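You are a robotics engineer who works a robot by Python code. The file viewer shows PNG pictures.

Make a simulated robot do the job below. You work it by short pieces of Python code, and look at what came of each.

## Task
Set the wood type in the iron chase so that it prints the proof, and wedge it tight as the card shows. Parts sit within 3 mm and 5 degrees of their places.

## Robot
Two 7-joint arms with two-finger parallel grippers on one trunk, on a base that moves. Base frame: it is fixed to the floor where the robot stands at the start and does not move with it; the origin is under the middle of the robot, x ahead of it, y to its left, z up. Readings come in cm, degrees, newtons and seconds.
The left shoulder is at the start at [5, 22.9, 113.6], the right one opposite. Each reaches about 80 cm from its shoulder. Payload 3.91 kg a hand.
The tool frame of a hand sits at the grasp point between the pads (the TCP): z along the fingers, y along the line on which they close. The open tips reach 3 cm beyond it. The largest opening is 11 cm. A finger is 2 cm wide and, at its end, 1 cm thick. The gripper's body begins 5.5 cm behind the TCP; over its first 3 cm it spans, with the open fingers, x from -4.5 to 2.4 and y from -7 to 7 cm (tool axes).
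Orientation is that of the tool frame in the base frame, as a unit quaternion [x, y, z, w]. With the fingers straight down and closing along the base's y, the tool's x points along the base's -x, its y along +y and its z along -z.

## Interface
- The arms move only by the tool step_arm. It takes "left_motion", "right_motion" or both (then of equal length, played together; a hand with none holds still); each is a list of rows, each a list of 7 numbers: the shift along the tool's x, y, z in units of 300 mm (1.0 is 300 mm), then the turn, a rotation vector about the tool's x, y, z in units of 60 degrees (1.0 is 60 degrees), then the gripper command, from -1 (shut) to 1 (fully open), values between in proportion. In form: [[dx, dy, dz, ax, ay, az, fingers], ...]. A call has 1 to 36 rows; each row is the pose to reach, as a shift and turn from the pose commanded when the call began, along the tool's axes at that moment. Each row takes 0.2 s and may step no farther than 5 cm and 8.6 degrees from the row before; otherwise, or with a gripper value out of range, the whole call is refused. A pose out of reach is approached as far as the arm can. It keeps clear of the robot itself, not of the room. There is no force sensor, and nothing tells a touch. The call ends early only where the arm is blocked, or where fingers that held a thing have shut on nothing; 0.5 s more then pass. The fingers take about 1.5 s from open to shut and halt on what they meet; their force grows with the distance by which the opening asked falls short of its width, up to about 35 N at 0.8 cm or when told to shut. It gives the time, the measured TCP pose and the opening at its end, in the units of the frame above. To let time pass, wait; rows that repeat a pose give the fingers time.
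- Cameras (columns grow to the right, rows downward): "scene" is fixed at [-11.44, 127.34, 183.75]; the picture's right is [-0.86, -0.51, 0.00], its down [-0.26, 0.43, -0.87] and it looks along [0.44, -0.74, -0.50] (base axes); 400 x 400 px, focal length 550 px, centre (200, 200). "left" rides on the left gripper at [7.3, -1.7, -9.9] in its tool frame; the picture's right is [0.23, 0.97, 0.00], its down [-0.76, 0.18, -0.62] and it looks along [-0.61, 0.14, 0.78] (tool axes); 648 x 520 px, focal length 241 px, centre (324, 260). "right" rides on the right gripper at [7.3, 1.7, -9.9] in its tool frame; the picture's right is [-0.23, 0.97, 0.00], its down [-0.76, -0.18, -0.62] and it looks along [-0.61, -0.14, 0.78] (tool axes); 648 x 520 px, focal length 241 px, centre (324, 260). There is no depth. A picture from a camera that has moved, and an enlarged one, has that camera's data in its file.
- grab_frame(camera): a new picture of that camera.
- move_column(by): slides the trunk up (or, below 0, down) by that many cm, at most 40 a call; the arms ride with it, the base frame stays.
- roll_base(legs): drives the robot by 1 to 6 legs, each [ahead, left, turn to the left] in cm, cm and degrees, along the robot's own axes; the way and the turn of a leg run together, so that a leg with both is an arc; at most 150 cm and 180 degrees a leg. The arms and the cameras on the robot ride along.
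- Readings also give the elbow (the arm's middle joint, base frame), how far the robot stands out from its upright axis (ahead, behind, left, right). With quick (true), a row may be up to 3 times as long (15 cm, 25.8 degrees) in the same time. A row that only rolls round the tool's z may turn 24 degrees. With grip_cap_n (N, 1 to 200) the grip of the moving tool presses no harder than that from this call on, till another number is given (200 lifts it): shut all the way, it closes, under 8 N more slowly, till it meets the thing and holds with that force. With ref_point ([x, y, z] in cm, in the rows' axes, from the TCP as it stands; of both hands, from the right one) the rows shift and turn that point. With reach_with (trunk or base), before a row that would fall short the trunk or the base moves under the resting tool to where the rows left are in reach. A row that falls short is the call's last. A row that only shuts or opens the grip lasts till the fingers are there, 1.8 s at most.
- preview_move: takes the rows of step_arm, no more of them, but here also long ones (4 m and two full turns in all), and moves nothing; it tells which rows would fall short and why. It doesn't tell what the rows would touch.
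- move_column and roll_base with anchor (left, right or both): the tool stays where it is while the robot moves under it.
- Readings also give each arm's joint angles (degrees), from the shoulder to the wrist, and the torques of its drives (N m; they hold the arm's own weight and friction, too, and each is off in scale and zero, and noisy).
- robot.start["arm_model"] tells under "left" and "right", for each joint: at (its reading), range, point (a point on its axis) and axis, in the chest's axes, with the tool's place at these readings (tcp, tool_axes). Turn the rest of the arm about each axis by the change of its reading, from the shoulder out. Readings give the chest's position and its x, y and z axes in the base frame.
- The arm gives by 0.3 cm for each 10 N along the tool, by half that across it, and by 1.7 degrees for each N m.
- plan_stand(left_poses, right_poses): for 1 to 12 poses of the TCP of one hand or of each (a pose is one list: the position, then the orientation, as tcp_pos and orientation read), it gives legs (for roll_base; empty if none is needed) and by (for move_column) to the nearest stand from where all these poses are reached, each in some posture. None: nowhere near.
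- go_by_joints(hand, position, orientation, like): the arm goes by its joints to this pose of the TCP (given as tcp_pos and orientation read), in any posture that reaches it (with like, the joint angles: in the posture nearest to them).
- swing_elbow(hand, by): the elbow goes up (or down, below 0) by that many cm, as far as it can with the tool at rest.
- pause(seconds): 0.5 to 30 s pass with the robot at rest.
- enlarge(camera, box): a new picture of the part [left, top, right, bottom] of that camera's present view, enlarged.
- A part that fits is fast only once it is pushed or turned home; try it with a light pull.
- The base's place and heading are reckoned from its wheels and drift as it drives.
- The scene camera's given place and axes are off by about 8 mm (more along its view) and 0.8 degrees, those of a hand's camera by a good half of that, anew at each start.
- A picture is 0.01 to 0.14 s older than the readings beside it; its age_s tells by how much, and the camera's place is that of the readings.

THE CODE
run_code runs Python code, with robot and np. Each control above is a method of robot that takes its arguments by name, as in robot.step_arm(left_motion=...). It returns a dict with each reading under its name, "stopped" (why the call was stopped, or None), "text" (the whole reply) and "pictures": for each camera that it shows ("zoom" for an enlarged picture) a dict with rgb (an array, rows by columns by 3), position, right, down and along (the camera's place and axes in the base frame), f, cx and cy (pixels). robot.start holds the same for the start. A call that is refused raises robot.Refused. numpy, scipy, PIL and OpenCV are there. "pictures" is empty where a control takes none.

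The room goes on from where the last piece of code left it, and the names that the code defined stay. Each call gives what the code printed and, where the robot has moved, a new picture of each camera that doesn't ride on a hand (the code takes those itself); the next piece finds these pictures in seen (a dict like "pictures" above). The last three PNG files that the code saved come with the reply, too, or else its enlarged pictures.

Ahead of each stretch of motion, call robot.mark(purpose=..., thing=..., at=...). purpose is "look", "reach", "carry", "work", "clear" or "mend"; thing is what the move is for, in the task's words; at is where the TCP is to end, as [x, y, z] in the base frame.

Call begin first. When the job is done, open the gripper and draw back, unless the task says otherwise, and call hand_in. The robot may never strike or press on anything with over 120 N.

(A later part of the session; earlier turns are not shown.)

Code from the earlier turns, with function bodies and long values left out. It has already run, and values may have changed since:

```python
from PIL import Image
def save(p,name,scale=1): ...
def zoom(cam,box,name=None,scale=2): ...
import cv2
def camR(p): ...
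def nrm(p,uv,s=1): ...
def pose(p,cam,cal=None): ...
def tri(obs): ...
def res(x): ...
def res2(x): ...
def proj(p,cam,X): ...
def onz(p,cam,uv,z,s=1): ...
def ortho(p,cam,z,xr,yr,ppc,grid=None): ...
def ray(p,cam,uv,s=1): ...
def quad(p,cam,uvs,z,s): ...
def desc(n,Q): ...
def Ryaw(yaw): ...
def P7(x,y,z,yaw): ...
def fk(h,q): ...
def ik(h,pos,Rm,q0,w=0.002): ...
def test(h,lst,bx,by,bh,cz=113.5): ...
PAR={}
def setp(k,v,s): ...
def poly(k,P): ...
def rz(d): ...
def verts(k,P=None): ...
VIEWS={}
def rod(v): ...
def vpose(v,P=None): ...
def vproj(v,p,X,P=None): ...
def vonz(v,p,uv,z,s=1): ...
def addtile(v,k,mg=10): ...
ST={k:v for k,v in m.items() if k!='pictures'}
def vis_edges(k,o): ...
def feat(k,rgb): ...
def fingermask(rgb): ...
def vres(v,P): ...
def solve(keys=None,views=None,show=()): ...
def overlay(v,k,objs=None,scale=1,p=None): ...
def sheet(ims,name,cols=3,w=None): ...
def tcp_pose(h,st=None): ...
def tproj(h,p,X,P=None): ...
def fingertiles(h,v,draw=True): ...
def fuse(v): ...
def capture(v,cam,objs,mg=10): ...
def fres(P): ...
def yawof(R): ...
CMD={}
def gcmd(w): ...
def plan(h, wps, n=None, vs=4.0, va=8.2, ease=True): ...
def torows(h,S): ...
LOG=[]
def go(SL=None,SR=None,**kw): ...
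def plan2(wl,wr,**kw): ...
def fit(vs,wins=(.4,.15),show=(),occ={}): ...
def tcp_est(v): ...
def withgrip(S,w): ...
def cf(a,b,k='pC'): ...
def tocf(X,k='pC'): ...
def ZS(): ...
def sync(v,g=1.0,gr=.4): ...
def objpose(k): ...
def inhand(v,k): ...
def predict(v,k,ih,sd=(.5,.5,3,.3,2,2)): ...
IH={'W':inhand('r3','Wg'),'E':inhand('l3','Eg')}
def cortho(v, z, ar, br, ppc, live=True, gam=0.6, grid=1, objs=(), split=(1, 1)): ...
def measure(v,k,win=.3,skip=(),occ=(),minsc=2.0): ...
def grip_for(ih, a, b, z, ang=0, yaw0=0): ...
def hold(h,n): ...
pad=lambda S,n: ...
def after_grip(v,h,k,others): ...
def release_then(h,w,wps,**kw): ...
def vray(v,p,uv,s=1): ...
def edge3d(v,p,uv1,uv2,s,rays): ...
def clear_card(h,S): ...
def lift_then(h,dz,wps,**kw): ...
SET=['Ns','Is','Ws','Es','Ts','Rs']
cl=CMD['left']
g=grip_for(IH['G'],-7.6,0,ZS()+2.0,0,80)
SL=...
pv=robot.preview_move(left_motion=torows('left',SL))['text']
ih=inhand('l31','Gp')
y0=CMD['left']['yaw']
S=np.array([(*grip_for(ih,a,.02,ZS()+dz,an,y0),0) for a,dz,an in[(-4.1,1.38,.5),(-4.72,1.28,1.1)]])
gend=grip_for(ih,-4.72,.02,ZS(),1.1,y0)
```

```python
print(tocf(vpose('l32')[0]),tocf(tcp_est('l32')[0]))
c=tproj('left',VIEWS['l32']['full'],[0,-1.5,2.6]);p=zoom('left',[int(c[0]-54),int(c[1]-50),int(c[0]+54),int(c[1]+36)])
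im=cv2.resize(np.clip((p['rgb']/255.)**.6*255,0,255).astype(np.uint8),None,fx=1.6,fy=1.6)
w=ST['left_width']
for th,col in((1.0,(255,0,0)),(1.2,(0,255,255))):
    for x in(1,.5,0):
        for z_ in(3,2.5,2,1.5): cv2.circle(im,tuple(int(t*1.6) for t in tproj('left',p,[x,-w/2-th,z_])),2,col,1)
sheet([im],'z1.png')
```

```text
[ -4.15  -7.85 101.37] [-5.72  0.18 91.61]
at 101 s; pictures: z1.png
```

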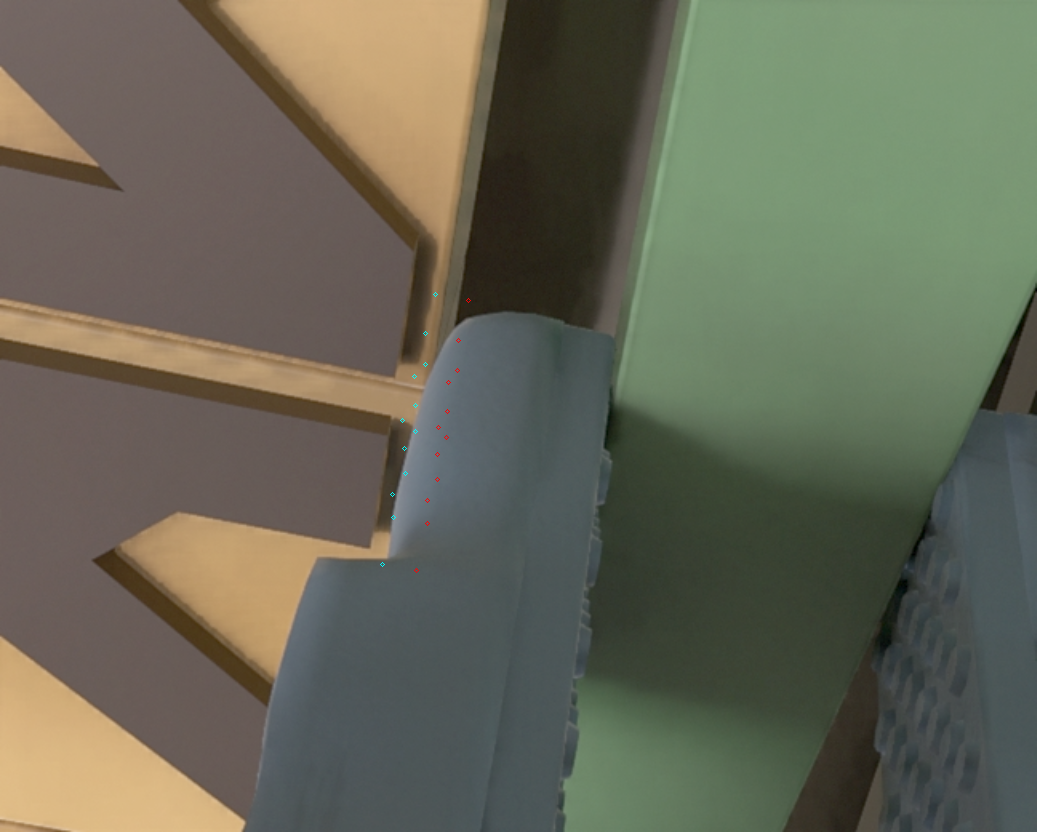

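```python
ih=inhand('l32','Gq');print(ih[0]);sync('l32',.8,.4);y0=CMD['left']['yaw']
S=np.array([(*grip_for(ih,a,.03,ZS()+dz,an,y0),0) for a,dz,an in[(-4.86,1.15,1.6),(-4.86,.75,1.6),(-4.86,.3,1.5),(-4.85,.03,1.4)]])
m=go(S)
capture('l33','left','C',10);capture('r33','right','CM',10)
fit(['l33','r33'],wins=(.25,.1),occ={'C':['Gq']+SET})
predict('l33','Gr',ih,(.3,.3,2,.08,1,1));addtile('l33','Gr',15);addtile('r33','Gr',15)
print([tocf(x) for x in verts('Gr')[:4]],ZS(),tocf(tcp_est('l33')[0]))
sheet([overlay('r33','Gr'),overlay('l33','Gr'),cortho('l33',ZS()+1.0,(-10,0),(-8,8),40,objs=['Gr']),cortho('l33',ZS()+1.9,(-10,0),(-8,8),40)],'z1.png',2)
```

```text
[ 0.13 -1.02  4.17]
sync left [59.42  1.39 91.61] [0.01 0.03 0.02] [-0.04 -0.2  -0.11]
t 102.0 rows 4 stopped None chest [31.62, 5.96, 113.55]
left [59.27  1.24 90.39] err [ 0.01 -0.15  0.02] rot [-0.09 -0.07 -0.01] w 2.02 q [100, 13, -107, 123, -89, 72, 20]
right [ 56.8  -24.72 106.  ] err [-0.04 -0.01  0.  ] rot [0.47 0.08 0.11] w 5.74 q [105, 71, -80, 134, -69, 104, -115]
{'l33': {'C': 3}, 'r33': {'C': 3, 'M': 6}}
[array([-4.67, -6.37, 86.22]), array([-5.01,  6.29, 86.2 ]), array([-6.17,  6.26, 86.2 ]), array([-7.45, -6.45, 86.21])] 86.163928567775 [-5.87  0.07 90.38]
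at 102 s; pictures: scene, z1.png
```

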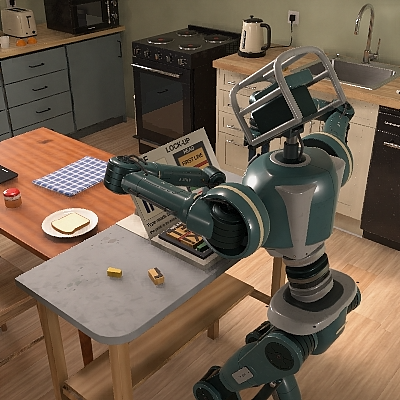

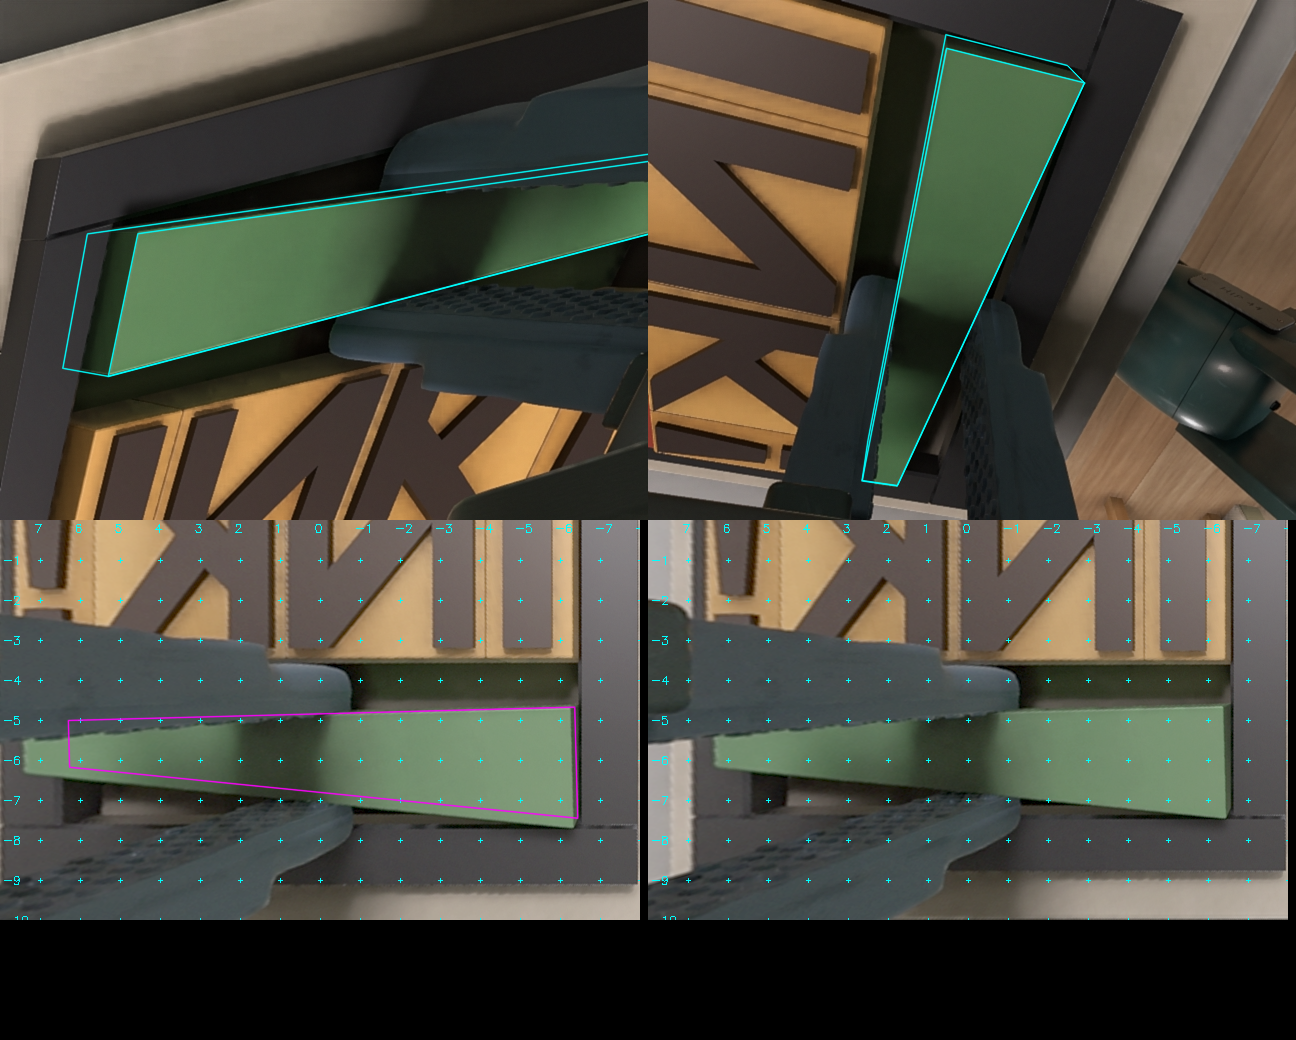

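```python
for v in('l33','r33'): VIEWS[v]['tiles'].pop('Gr')
sync('l33',.5,.3);cl=CMD['left'];pY=PAR['pY'];gy=pY[:2]+(rz(pY[2])@[.15,0,0])[:2];print(pY,PAR['dY'])
robot.mark(purpose='clear',thing='green wedge',at=[float(x) for x in cl['p']])
S=hold('left',1);S[0,4]=2.45;S[0,0]-=.05;m=go(S);cl=CMD['left']
assert ST['left_width']>2.25
SL=lift_then('left',1.3,[(*cl['p'][:2],94.3,cl['yaw'],2.45),(*gy,92.3,pY[2]+180,6.0)]);print(clear_card('left',SL))
robot.mark(purpose='reach',thing='yellow wedge',at=[float(gy[0]),float(gy[1]),88.1])
m=go(SL)
setp('pGs',[*PAR['pGr'][:3]],[.5,.5,3])
capture('l34','left','YLC',15);capture('r34','right','CM',10);addtile('r34','Gs',15)
fit(['l34','r34'],wins=(.25,.1),show=['pY','dY','v_l34','pGs'],occ={'C':SET+['Gs']})
VIEWS['r34']['obs'].pop('Gs')
sheet([overlay('l34','Y',list('LYC'),1,VIEWS['l34']['full']),overlay('l34','Y'),VIEWS['r34']['tiles']['C']['rgb'],overlay('r34','Gs')],'z1.png',2)
```

```text
sync left [59.26  1.31 90.38] [-0.01 -0.07  0.02] [-0.01 -0.12  0.12]
[ 77.08  27.61 -71.61] [1.92 1.42 3.98]
t 102.6 rows 1 stopped None chest [31.63, 5.96, 113.55]
left [59.27  1.23 90.39] err [ 0.06 -0.12  0.02] rot [-0.09 -0.07 -0.04] w 2.51 q [100, 12, -107, 123, -89, 72, 20]
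right [ 56.8  -24.72 106.  ] err [-0.04 -0.01  0.  ] rot [0.47 0.08 0.11] w 5.74 q [105, 71, -80, 134, -69, 104, -115]
[11.63  8.75 11.11 18.37]
t 105.4 rows 11 stopped None chest [31.62, 5.96, 113.58]
left [76.92 27.72 92.26] err [-0.21  0.25 -0.04] rot [-0.19  0.13  0.  ] w 6.05 q [107, 63, -115, 114, -87, 78, -13]
right [ 56.8  -24.73 106.  ] err [-0.04 -0.02  0.  ] rot [ 0.46 -0.04  0.11] w 5.74 q [105, 71, -80, 134, -69, 104, -115]
dY [1.92 1.42 3.98] +- [0.01 0.01 0.01]
pY [ 77.07  27.61 -71.6 ] +- [0.01 0.01 0.11]
pGs [60.23  1.04 -7.85] +- [0.02 0.07 0.18]
v_l34 [-0.05 -0.06 -0.05  0.07  0.02 -0.08] +- [0.02 0.03 0.02 0.07 0.06 0.05]
{'l33': (6, 0.36), 'r33': (18, 0.52), 'l34': (22, 0.16), 'r34': (24, 0.34)}
{'l34': {'Y': 6, 'L': 5, 'C': 0}, 'r34': {'C': 4, 'M': 6, 'Gs': 2}}
at 105 s; pictures: scene, z1.png
```

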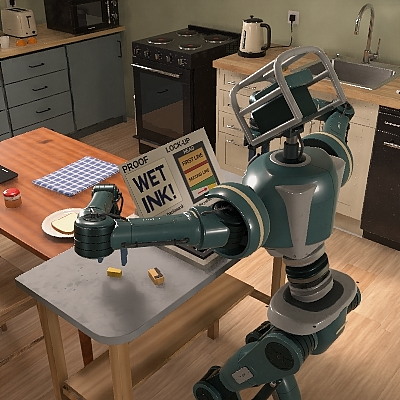

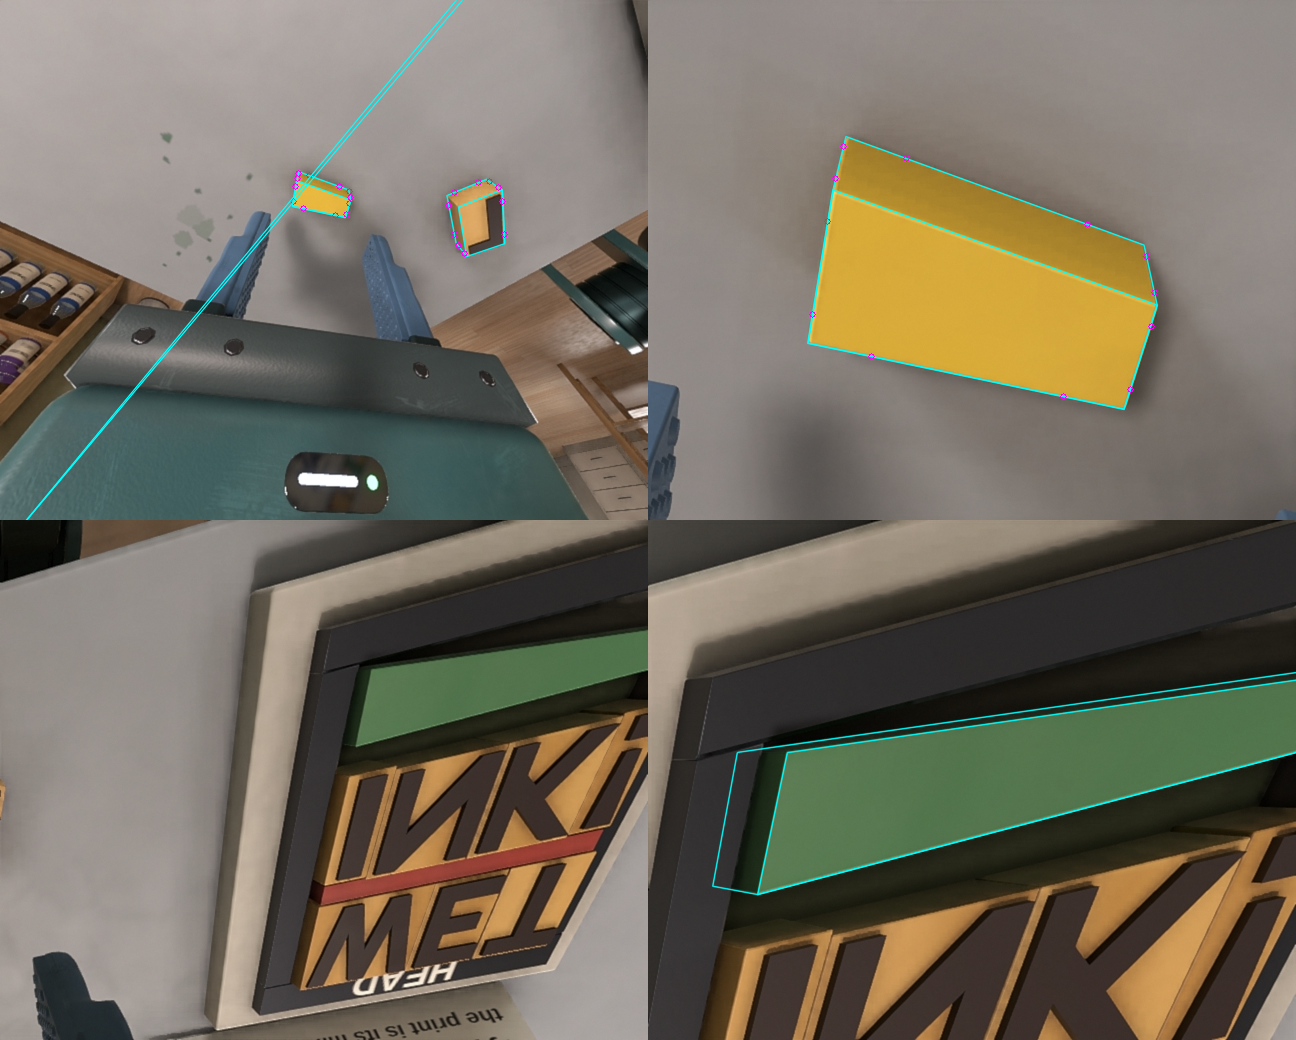

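```python
sync('l34',.8,.4);pY=PAR['pY'];gy=pY[:2]+(rz(pY[2])@[.13,0,0])[:2]
setp('pGs',PAR['pGs'],[.5,.5,3])
SL=plan('left',[(*gy,PAR['zt'][0]+4.22,pY[2]+180,6.0)],vs=2)
m=go(withgrip(SL,0))
im1=after_grip('l35','left','Y','L')
sheet([im1],'z1.png')
assert 3.6<ST['left_width']<4.2 and np.abs(IH['Y'][0][:2]).max()<.3 and 4.1<IH['Y'][0][2]<4.4
cl=CMD['left'];g=grip_for(IH['Y'],-9.2,.3,ZS()+2.1,0,170);print(g);assert abs(g[3]-170.6)<3
SL=lift_then('left',1.3,[(*cl['p'][:2],94.3,cl['yaw']+5,0),(*cf(-9,2),94.3,g[3],0),(*g,0)],vs=3.5)
pv=robot.preview_move(left_motion=torows('left',np.r_[SL,[(*grip_for(IH['Y'],-7.6,-5.5,ZS(),0,170),0)]]))['text'];print(pv);assert 'every row' in pv
robot.mark(purpose='carry',thing='yellow wedge',at=[float(x) for x in g[:3]])
m=go(SL)
capture('l36','left','C',10);capture('r36','right','CM',10)
predict('l36','Yh',IH['Y'],(.3,.3,2,.08,1,1));addtile('l36','Yh',25);addtile('r36','Yh',15);addtile('l36','Gs',15)
fit(['l36','r36'],wins=(.25,.1),show=['pC','pYh','v_l36'],occ={'C':['Yh','Gs']+SET,'Gs':['Yh']})
print([tocf(x) for x in verts('Yh')[:4]],[tocf(x) for x in verts('Gs')[:4]],ZS())
sheet([im1,overlay('l36','Yh'),overlay('l36','C',['C','Yh','Gs'],1,VIEWS['l36']['full']),cortho('l36',ZS()+1.87,(-12,1),(-8,8),40)],'z1.png',2)
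```

```text
sync left [77.02 27.62 92.25] [-0.11  0.15 -0.05] [-0.23  0.12  0.14]
t 108.0 rows 4 stopped None chest [31.62, 5.96, 113.58]
left [77.09 27.63 88.27] err [-0.03  0.14  0.08] rot [-0.12  0.23 -0.01] w 3.93 q [101, 62, -116, 112, -91, 73, -13]
right [ 56.8  -24.72 106.  ] err [-0.04 -0.01  0.  ] rot [0.47 0.08 0.11] w 5.74 q [105, 71, -80, 134, -69, 104, -115]
pYg [ 77.11  27.62 -71.55  83.98  -0.    -0.01] +- [0.03 0.03 0.37 0.03 0.27 0.29]
{'r33': (18, 0.52), 'l34': (22, 0.15), 'r34': (20, 0.44), 'l35': (18, 0.1)}
{'l35': {'L': 4, 'Yg': 5}}
inhand [-0.11 -0.02  4.24] [-179.86   -0.05    0.06]
sync left [77.13 27.52 88.22] [0.02 0.03 0.03] [-0.11  0.11  0.11]
(np.float64(56.11528122130998), np.float64(2.041110629447581), np.float64(92.50504302002366), np.float64(170.68284921833643))
every row is in reach
t 111.0 rows 13 stopped None chest [31.63, 5.97, 113.53]
left [56.06  1.97 92.57] err [-0.06 -0.07  0.06] rot [-0.09  0.35  0.03] w 3.92 q [106, 11, -106, 128, -85, 70, 115]
right [ 56.82 -24.72 106.01] err [-0.02 -0.01  0.01] rot [0.47 0.08 0.11] w 5.74 q [105, 71, -80, 133, -69, 104, -115]
pC [65.04  0.28 -9.37] +- [0.01 0.01 0.03]
v_l36 [-0.03 -0.07  0.01  0.07 -0.03 -0.01] +- [0.03 0.02 0.02 0.07 0.07 0.07]
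pYh [56.04  2.02 -9.41 88.32  0.06  0.3 ] +- [0.03 0.03 0.38 0.03 0.53 0.49]
{'r34': (20, 0.43), 'l35': (18, 0.12), 'l36': (32, 0.21), 'r36': (24, 0.41)}
{'l36': {'C': 4, 'Yh': 6, 'Gs': 6}, 'r36': {'C': 4, 'M': 6, 'Yh': 2}}
[array([-7.74, -1.74, 88.31]), array([-7.24,  2.24, 88.31]), array([-9.16,  2.24, 88.32]), array([-9.16, -1.74, 88.32])] [array([-4.67, -6.37, 86.17]), array([-5.  ,  6.29, 86.17]), array([-6.17,  6.26, 86.17]), array([-7.45, -6.45, 86.17])] 86.17051051474716
at 111 s; pictures: scene, z1.png
```

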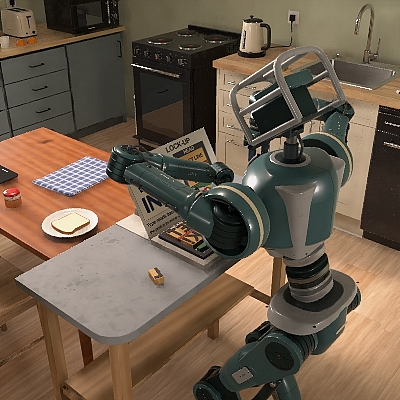

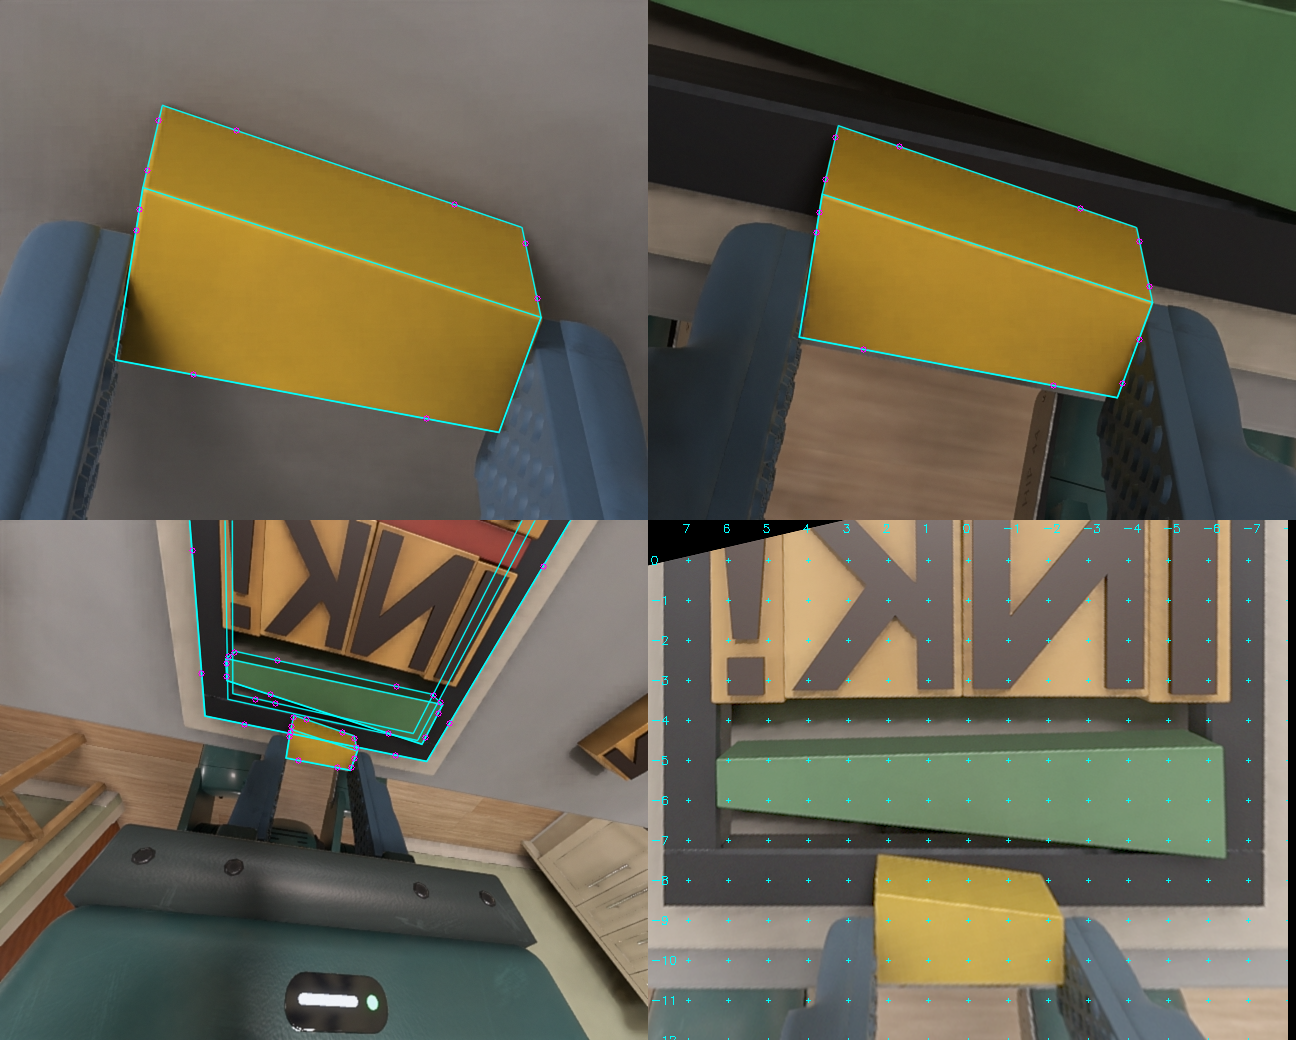

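```python
ih=inhand('l36','Yh');print(ih[0]);sync('l36',.7,.4);y0=CMD['left']['yaw']
S=np.array([(*grip_for(ih,a,.3,ZS()+dz,0,y0),0) for a,dz in[(-9.0,1.6),(-8.65,1.33),(-8.15,1.3),(-7.65,1.3),(-7.25,1.3),(-7.08,1.3),(-7.1,1.3),(-7.28,1.15),(-7.3,.6),(-7.35,.12)]])
robot.mark(purpose='carry',thing='yellow wedge',at=[float(x) for x in S[-1,:3]])
m=go(S)
def look_y(n,show=True):
    lv,rv,k='l%d'%n,'r%d'%n,'Y%d'%n;kg='G%d'%n
    setp('p'+kg,[*cf(-3.48,-.04),PAR['pC'][2]],[.5,.5,3])
    capture(lv,'left','C',10);capture(rv,'right','CM',10)
    predict(lv,k,ih,(.3,.3,2,.1,1,1));addtile(lv,k,25);addtile(rv,k,15)
    fit([lv,rv],wins=(.2,.1),show=['pC','v_'+lv,'v_'+rv],occ={'C':[k,kg]+SET,k:[k]})
    predict(lv,k,ih,(.3,.3,2,.1,1,1))
    print([tocf(x) for x in verts(k)[:4]],ZS(),'tcp',tocf(tcp_est(lv)[0]),'cmd',tocf(CMD['left']['p']),ST['left_joint torques'])
    sheet([overlay(rv,k,[k,'C']),overlay(lv,k),overlay(lv,'C',['C',k,kg],1,VIEWS[lv]['full']),cortho(lv,ZS()+1.87,(-10,3),(-8,8),40)],'z1.png',2)
look_y(37)
```

```text
[-0.09 -0.02  4.22]
sync left [56.15  1.99 92.54] [ 0.03 -0.05  0.04] [-0.06  0.33  0.07]
t 113.4 rows 10 stopped None chest [31.62, 5.96, 113.53]
left [57.99  1.7  90.42] err [ 0.07 -0.04 -0.09] rot [ 0.23 -0.02  0.03] w 3.92 q [103, 11, -109, 125, -88, 70, 112]
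right [ 56.8  -24.72 106.  ] err [-0.04 -0.01  0.  ] rot [0.47 0.08 0.11] w 5.74 q [105, 71, -80, 134, -69, 104, -115]
pC [65.04  0.28 -9.37] +- [0.01 0.01 0.03]
v_l37 [-0.    0.05 -0.06 -0.01  0.    0.02] +- [0.03 0.02 0.03 0.07 0.07 0.07]
v_r37 [-0.02  0.03 -0.   -0.07  0.02 -0.03] +- [0.03 0.03 0.03 0.06 0.05 0.04]
{'l36': (32, 0.2), 'r36': (24, 0.4), 'l37': (8, 0.28), 'r37': (20, 0.43)}
{'l37': {'C': 4, 'Y37': 0}, 'r37': {'C': 4, 'M': 6, 'Y37': 0}}
[array([-5.84, -1.73, 86.27]), array([-5.34,  2.25, 86.29]), array([-7.26,  2.25, 86.29]), array([-7.26, -1.74, 86.27])] 86.17005514276023 tcp [-7.18  0.22 90.5 ] cmd [-7.26  0.28 90.51] [9.49, 1.01, 4.22, 1.08, 0.0, 0.03, 0.12]
at 113 s; pictures: scene, z1.png
```

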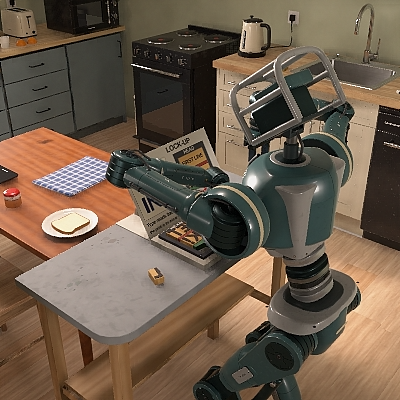

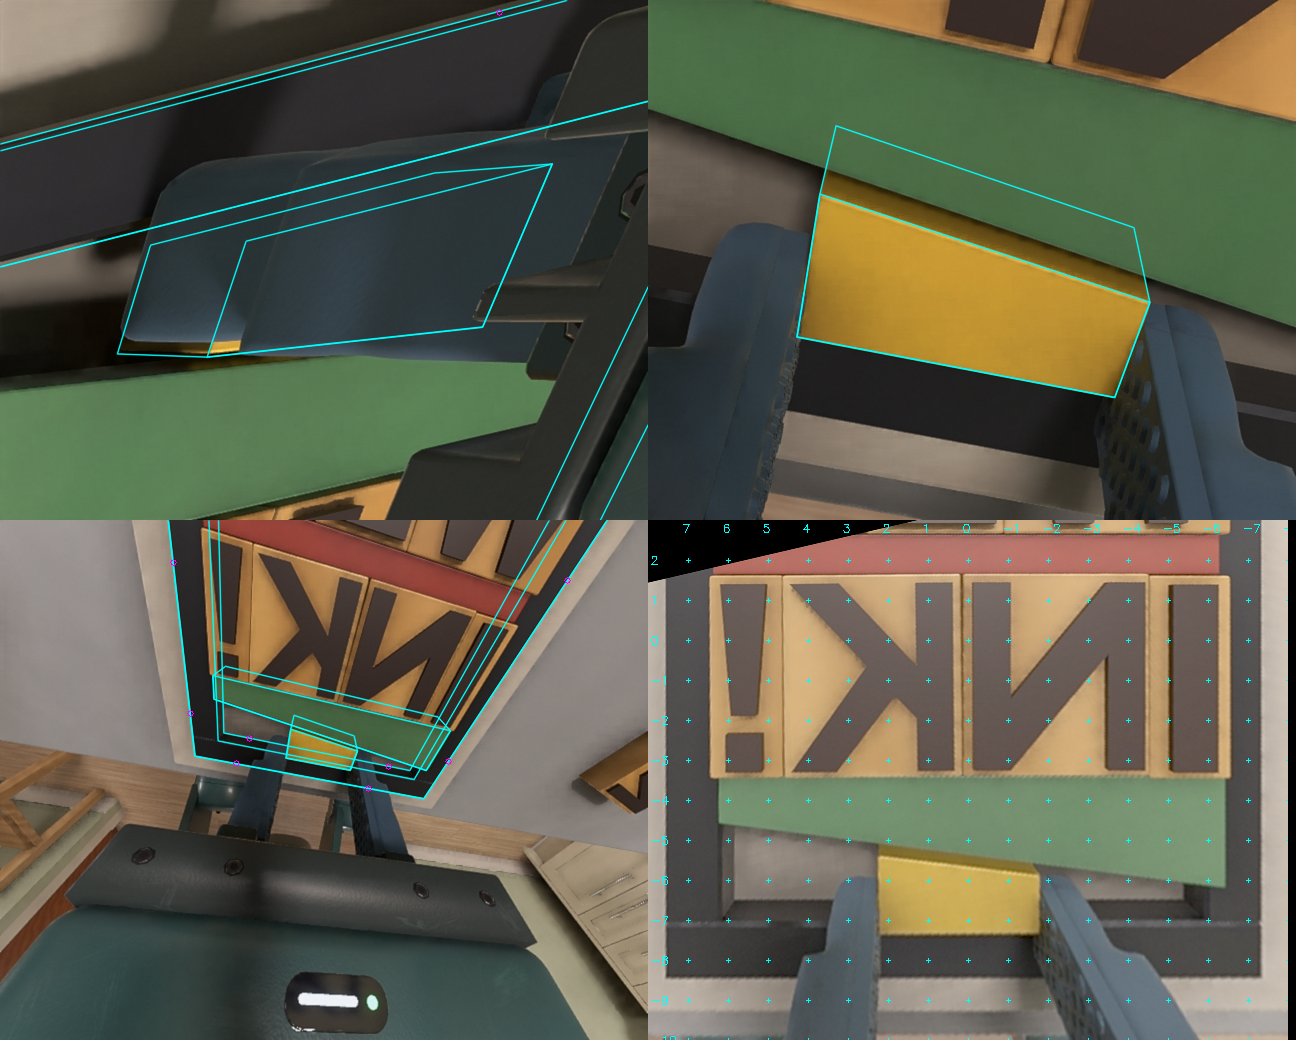

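```python
sync('l37',.6,.3);y0=CMD['left']['yaw']
S=np.array([(*grip_for(ih,a,b,ZS()+dz,0,y0),0) for a,b,dz in[(-7.42,-.2,.06),(-7.5,-1.0,.03),(-7.55,-1.8,.02),(-7.58,-2.6,.01),(-7.6,-3.2,0),(-7.6,-3.65,0),(-7.6,-4.0,0),(-7.6,-4.2,0)]])
robot.mark(purpose='work',thing='yellow wedge',at=[float(x) for x in S[-1,:3]])
m=go(S)
look_y(38)
```

```text
sync left [57.99  1.66 90.5 ] [ 0.07 -0.07 -0.01] [ 0.22 -0.07  0.04]
t 115.3 rows 8 stopped None chest [31.62, 5.95, 113.52]
left [56.89 -2.55 90.37] err [-0.05  0.11 -0.02] rot [ 0.23 -0.02 -0.09] w 3.92 q [102, 3, -107, 118, -87, 70, 113]
right [ 56.79 -24.73 105.99] err [-0.05 -0.02 -0.01] rot [0.47 0.08 0.11] w 5.74 q [105, 71, -80, 134, -69, 104, -115]
pC [65.04  0.28 -9.37] +- [0.01 0.01 0.03]
v_l38 [ 0.01 -0.01  0.01  0.    0.01  0.01] +- [0.03 0.02 0.03 0.07 0.07 0.07]
v_r38 [-0.02  0.03 -0.01 -0.06  0.   -0.01] +- [0.03 0.03 0.03 0.06 0.05 0.04]
{'l37': (8, 0.28), 'r37': (20, 0.43), 'l38': (8, 0.07), 'r38': (20, 0.4)}
{'l38': {'C': 4, 'Y38': 0}, 'r38': {'C': 4, 'M': 6, 'Y38': 0}}
[array([-6.16, -6.17, 86.15]), array([-5.65, -2.18, 86.18]), array([-7.58, -2.18, 86.18]), array([-7.58, -6.17, 86.15])] 86.17085054514958 tcp [-7.49 -4.21 90.39] cmd [-7.51 -4.22 90.39] [9.54, 0.8, 4.7, -0.03, 0.03, 0.09, 0.11]
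at 115 s; pictures: scene, z1.png
```

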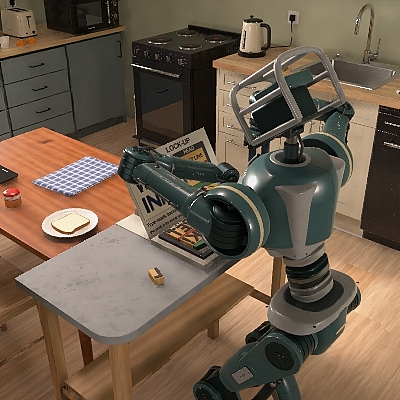

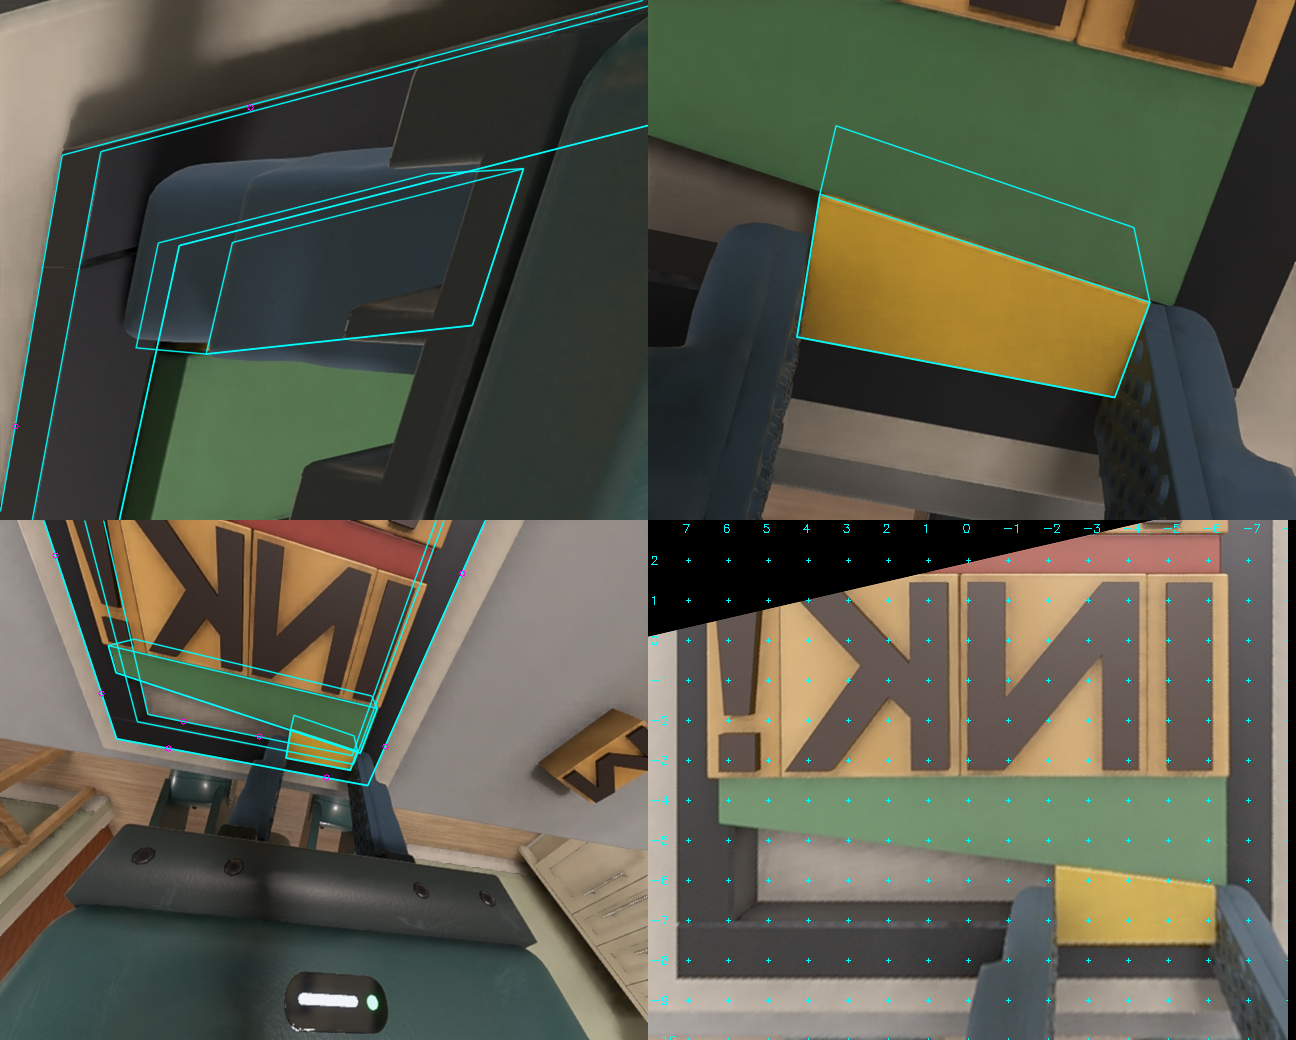

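```python
Hm=cv2.getPerspectiveTransform(np.float32([[210,334],[556,171],[779,722],[453,913]]),np.float32([[7.63,6.5],[7.63,-6.5],[-7.63,-6.5],[-7.63,6.5]]))
print(cv2.perspectiveTransform(np.float32([[[635,720],[745,683],[765,731],[667,788],[718,573],[759,678],[390,752],[409,797]]]),Hm))
def jac(h,q):
    p0,R0,_=fk(h,q);J=[]
    for i in range(7):
        d=np.array(q,float);d[i]+=.01;p,R,_=fk(h,d);J.append((p+R@[0,0,2.7]-p0-R0@[0,0,2.7])/100/np.radians(.01))
    return np.array(J)
print(np.round(jac('left',ST['left_joint angles']),3))
for s,c in LOG[-4:]: print(s['left_joint torques'],s['left_joint angles'])
sheet([cortho('l38',ZS()+1.9,(-9,-2.5),(-8,0),120,gam=.5),],'z1.png')
zoom('right',[480,30,640,220],'z2.png',1.6);
```

```text
[[[-5.7  -1.73]
  [-6.29 -5.88]
  [-7.65 -5.9 ]
  [-7.64 -1.86]
  [-3.43 -6.48]
  [-6.36 -6.43]
  [-3.38  6.36]
  [-4.58  6.36]]]
[[ 0.26  0.    0.21]
 [ 0.27  0.16  0.06]
 [-0.04 -0.3   0.28]
 [-0.34  0.14 -0.02]
 [-0.19  0.08  0.  ]
 [ 0.08  0.2   0.  ]
 [-0.   -0.   -0.  ]]
[9.46, -1.27, 5.19, 0.1, 0.05, 0.05, 0.17] [101.4, 62.1, -116.2, 112.3, -90.9, 73.0, -12.6]
[9.64, 1.45, 4.24, 0.44, -0.04, 0.01, 0.2] [105.7, 10.9, -105.8, 128.2, -85.1, 70.4, 114.8]
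[9.49, 1.01, 4.22, 1.08, 0.0, 0.03, 0.12] [103.4, 11.0, -108.9, 125.1, -88.3, 69.5, 112.1]
[9.54, 0.8, 4.7, -0.03, 0.03, 0.09, 0.11] [101.9, 2.9, -106.8, 118.0, -86.7, 70.5, 113.3]
at 115 s; pictures: z1.png, z2.png
```

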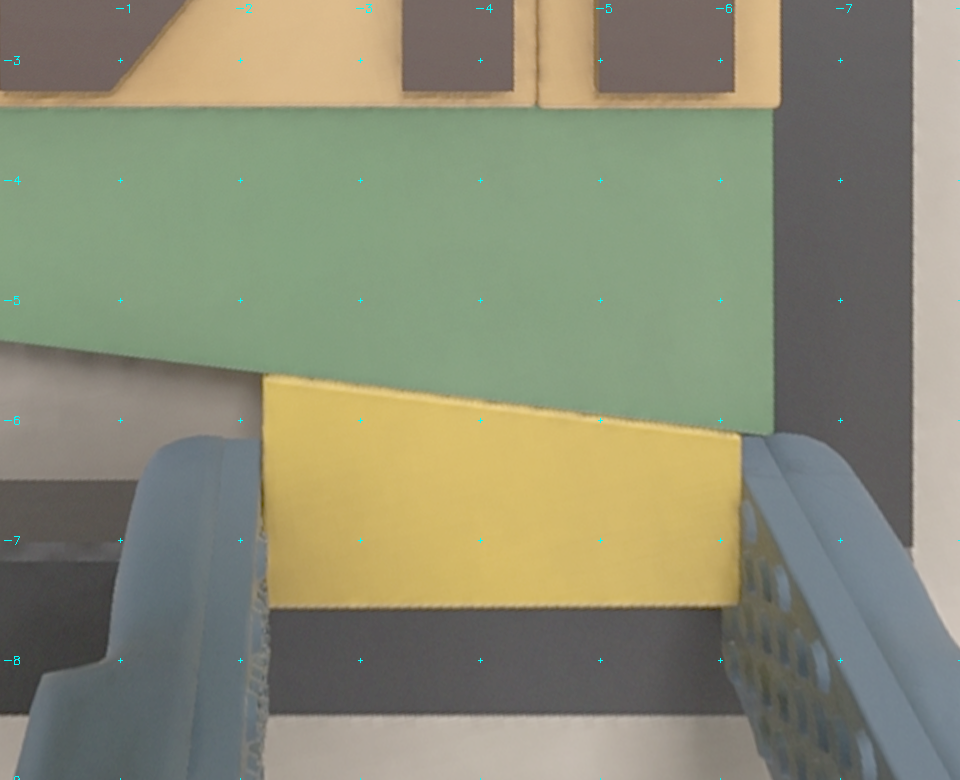

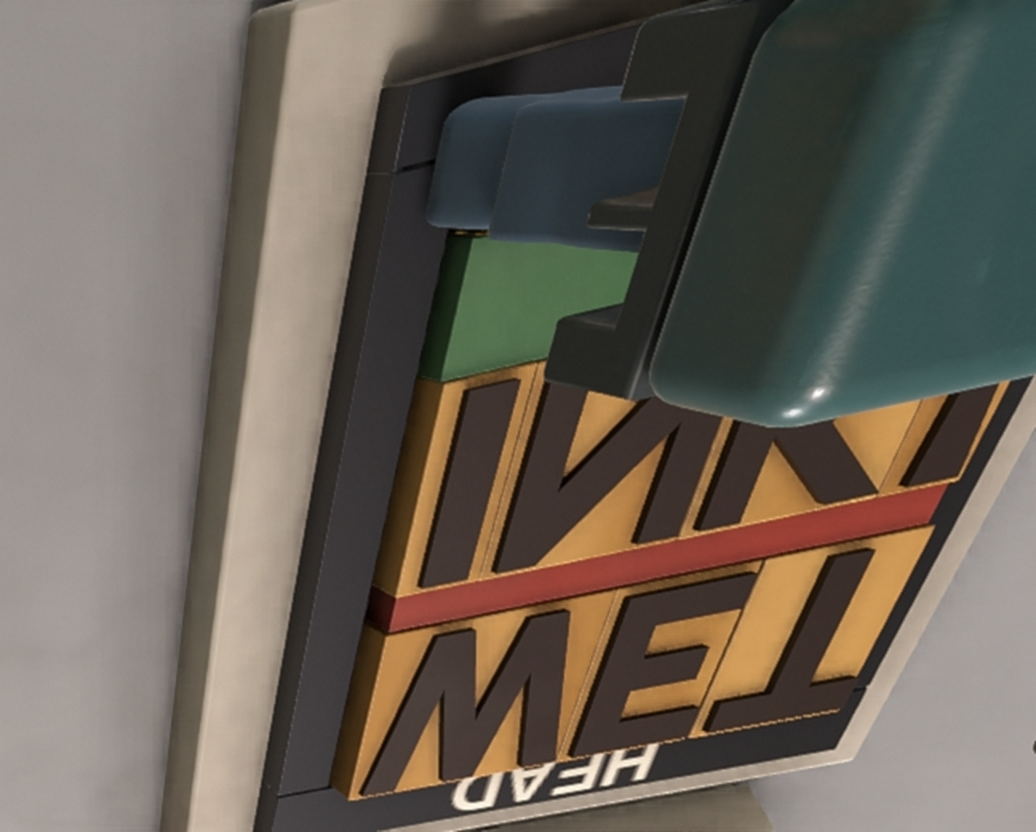

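```python
T0=np.array(ST['left_joint torques'])
def force():
    J=jac('left',ST['left_joint angles']);d=np.array(ST['left_joint torques'])-T0;w=1/np.array([.6,.6,.5,.6,.1,.1,.2])
    return np.linalg.lstsq(J*w[:,None],d*w,rcond=None)[0]
def nudge(steps,w=None):
    c=CMD['left'];return np.array([[*(c['p']+rz(PAR['pC'][2])@np.array(s,float)),c['yaw'],c['w'] if w is None else w] for s in steps])
m=go(nudge([(-.02,-.15,0),(-.03,-.3,0)]));print('F',force())
look_y(39)
sheet([cortho('l39',ZS()+1.9,(-9,-2.5),(-8,0),120,gam=.5),],'z1.png')
```

```text
t 116.0 rows 2 stopped None chest [31.63, 5.96, 113.52]
left [56.89 -2.85 90.36] err [ 0.03  0.1  -0.03] rot [ 0.21 -0.25  0.03] w 3.92 q [102, 2, -107, 118, -87, 71, 113]
right [ 56.81 -24.73 105.99] err [-0.03 -0.02 -0.01] rot [0.47 0.08 0.11] w 5.74 q [105, 71, -80, 134, -69, 104, -115]
F [0.18 0.31 0.27]
pC [65.04  0.28 -9.36] +- [0.01 0.01 0.03]
v_l39 [ 0.01  0.01  0.01 -0.01  0.01  0.01] +- [0.03 0.02 0.03 0.07 0.07 0.07]
v_r39 [-0.02  0.02 -0.   -0.05 -0.02  0.03] +- [0.03 0.03 0.03 0.06 0.05 0.04]
{'l38': (8, 0.07), 'r38': (20, 0.4), 'l39': (8, 0.05), 'r39': (20, 0.25)}
{'l39': {'C': 4, 'Y39': 0}, 'r39': {'C': 4, 'M': 6, 'Y39': 0}}
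[array([-6.18, -6.41, 86.15]), array([-5.68, -2.43, 86.17]), array([-7.6 , -2.43, 86.17]), array([-7.6 , -6.41, 86.15])] 86.17108592671522 tcp [-7.52 -4.46 90.38] cmd [-7.54 -4.53 90.39] [9.52, 0.71, 4.75, -0.41, 0.03, 0.18, 0.13]
at 116 s; pictures: scene, z1.png
```

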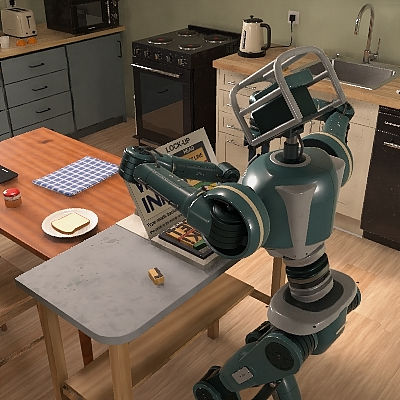

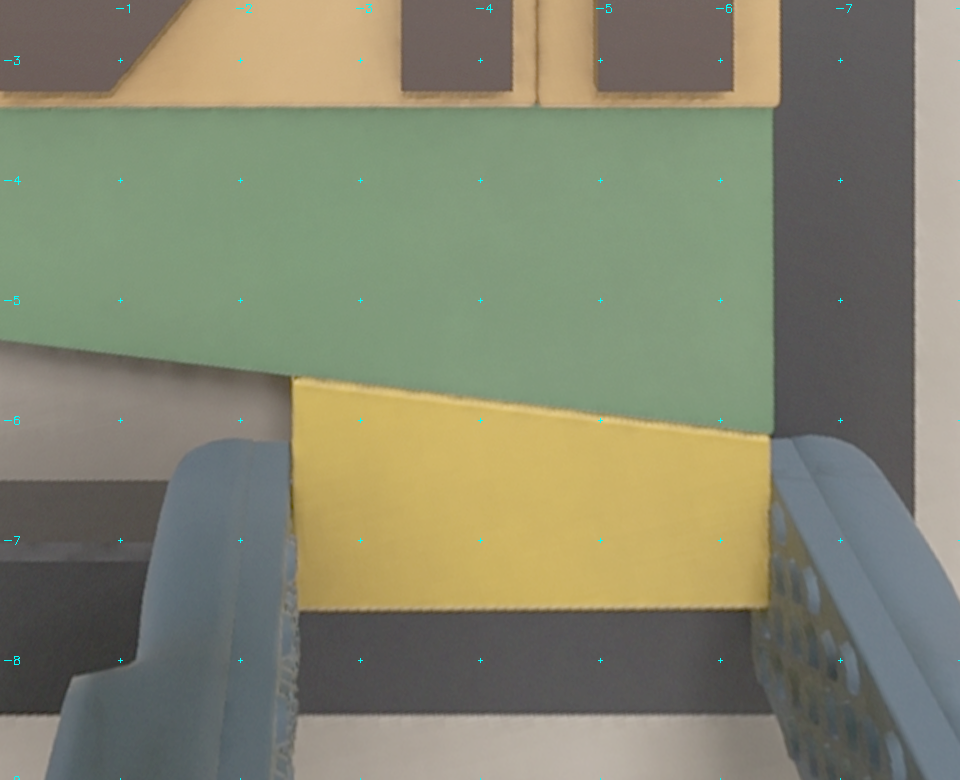

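```python
O39=cortho('l39',ZS()+1.9,(-9,3),(-8,0),120,gam=.5)
m=go(nudge([(-.01,-.15,0),(-.02,-.3,0)]));print('F',force())
look_y(40)
O40=cortho('l40',ZS()+1.9,(-9,3),(-8,0),120,gam=.5)
sheet([cortho('l40',ZS()+1.9,(-9,-2.5),(-8,0),120,gam=.5),],'z1.png')
```

```text
t 116.7 rows 2 stopped None chest [31.53, 5.98, 113.5]
left [56.87 -3.06 90.47] err [0.08 0.19 0.08] rot [ 0.43 -0.38  0.03] w 3.92 q [102, 2, -107, 117, -86, 71, 114]
right [ 56.99 -24.67 106.03] err [0.15 0.04 0.03] rot [ 0.46 -0.04  0.11] w 5.74 q [105, 71, -80, 134, -69, 104, -115]
F [-0.25 -6.1  -3.95]
pC [65.04  0.28 -9.36] +- [0.01 0.01 0.03]
v_l40 [-0.06 -0.04  0.02  0.01 -0.03 -0.02] +- [0.03 0.02 0.03 0.07 0.07 0.07]
v_r40 [-0.01 -0.03  0.03  0.02 -0.04 -0.02] +- [0.03 0.03 0.03 0.06 0.05 0.04]
{'l39': (8, 0.03), 'r39': (20, 0.26), 'l40': (8, 0.11), 'r40': (20, 0.34)}
{'l40': {'C': 4, 'Y40': 0}, 'r40': {'C': 4, 'M': 6, 'Y40': 0}}
[array([-6.18, -6.47, 86.15]), array([-5.68, -2.49, 86.2 ]), array([-7.6 , -2.49, 86.19]), array([-7.59, -6.47, 86.14])] 86.17301578387946 tcp [-7.53 -4.54 90.39] cmd [-7.56 -4.82 90.39] [8.83, -0.1, 5.27, -0.94, -0.39, -1.18, 0.07]
at 117 s; pictures: scene, z1.png
```

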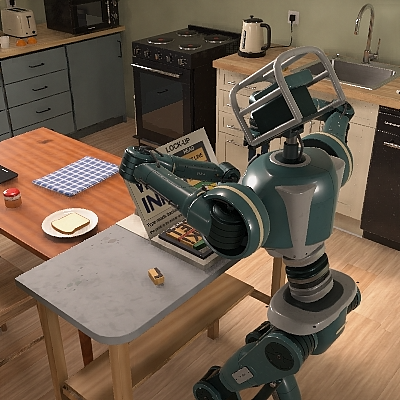

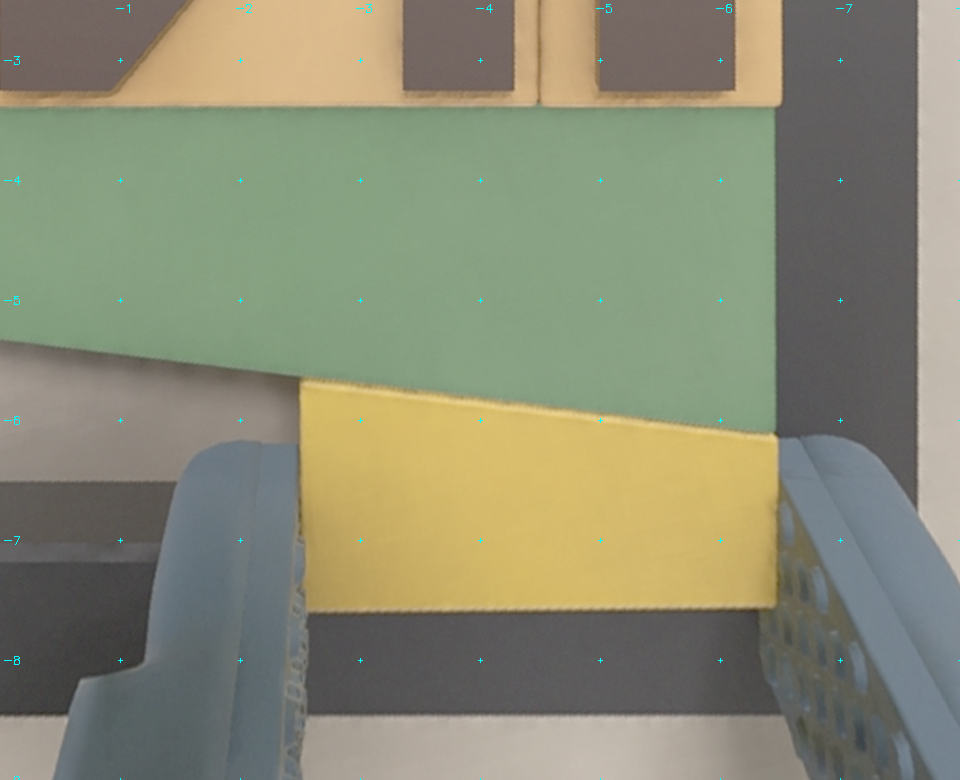

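```python
pc=zoom('scene',[165,138,231,204])
src=np.float32([[210,334],[556,171],[779,722],[453,913]])/2.5
f0=550*400/70;pts=(src-200)/f0*550+[198,170];src2=((pts-200)/550*pc['f']+[pc['cx'],pc['cy']]).astype(np.float32)
Hc=cv2.getPerspectiveTransform(src2,np.float32([[100,100],[100+13*55,100],[100+13*55,100+15.25*55],[100,100+15.25*55]]))
Image.fromarray(cv2.warpPerspective(np.ascontiguousarray(pc['rgb']),Hc,(915,1040),flags=cv2.INTER_CUBIC)).save('z1.png')
def stored_ortho(v,key,z,ar,br,ppc):
    V=VIEWS[v];fu=V['full'];V['full']=V['tiles'][key]
    try: return cortho(v,z,ar,br,ppc,live=False,gam=1,grid=100)
    finally: V['full']=fu
def edges1d(prof,x0,dx,thr=1.2):
    g=np.linalg.norm(np.gradient(cv2.GaussianBlur(prof.astype(np.float32)[:,None,:],(0,0),1.2)[:,0,:],axis=0),axis=1);out=[]
    for i in range(3,len(g)-3):
        if g[i]>thr and g[i]==g[max(0,i-3):i+4].max(): out.append((round(float(x0+dx*(i+.5+.5*(g[i-1]-g[i+1])/(g[i-1]-2*g[i]+g[i+1]))),3),int(g[i])))
    return out
for n in(37,38,39,40):
    im=stored_ortho('l%d'%n,'Y%d'%n,ZS()+1.88,(-9,-2.8),(-7,-1),150)
    cols=slice(int((-1+3.6)*150),int((-1+4.0)*150))
    print(n,edges1d(im[:,cols].mean(1),-2.8,-1/150))
    print('   green end',edges1d(im[int(2.2*150):int(2.8*150),600:].mean(0),-5,-1/150),'yellow',edges1d(im[int(3.5*150):int(3.8*150)].mean(0),-1,-1/150,5))
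```

```text
37 [(-6.067, 1), (-6.175, 1), (-6.217, 1), (-6.252, 1), (-6.323, 1), (-6.469, 12), (-7.005, 9), (-7.165, 10), (-7.785, 4), (-8.922, 9)]
   green end [] yellow [(-1.768, 16), (-3.807, 8)]
38 [(-3.091, 5), (-3.121, 5), (-3.272, 7), (-3.326, 16), (-3.395, 21), (-5.835, 15), (-5.892, 4), (-7.571, 34), (-8.482, 33)]
   green end [(-6.448, 21)] yellow [(-2.196, 25), (-6.177, 25)]
39 [(-3.188, 4), (-3.271, 7), (-3.327, 16), (-3.396, 21), (-5.825, 14), (-5.886, 4), (-7.593, 32), (-8.479, 30)]
   green end [(-6.449, 20)] yellow [(-2.44, 24), (-6.422, 25)]
40 [(-3.197, 5), (-3.264, 9), (-3.323, 18), (-3.393, 23), (-5.829, 14), (-5.885, 5), (-7.603, 32), (-8.484, 30)]
   green end [(-6.467, 21)] yellow [(-2.506, 25), (-6.487, 26)]
at 117 s; pictures: z1.png
```

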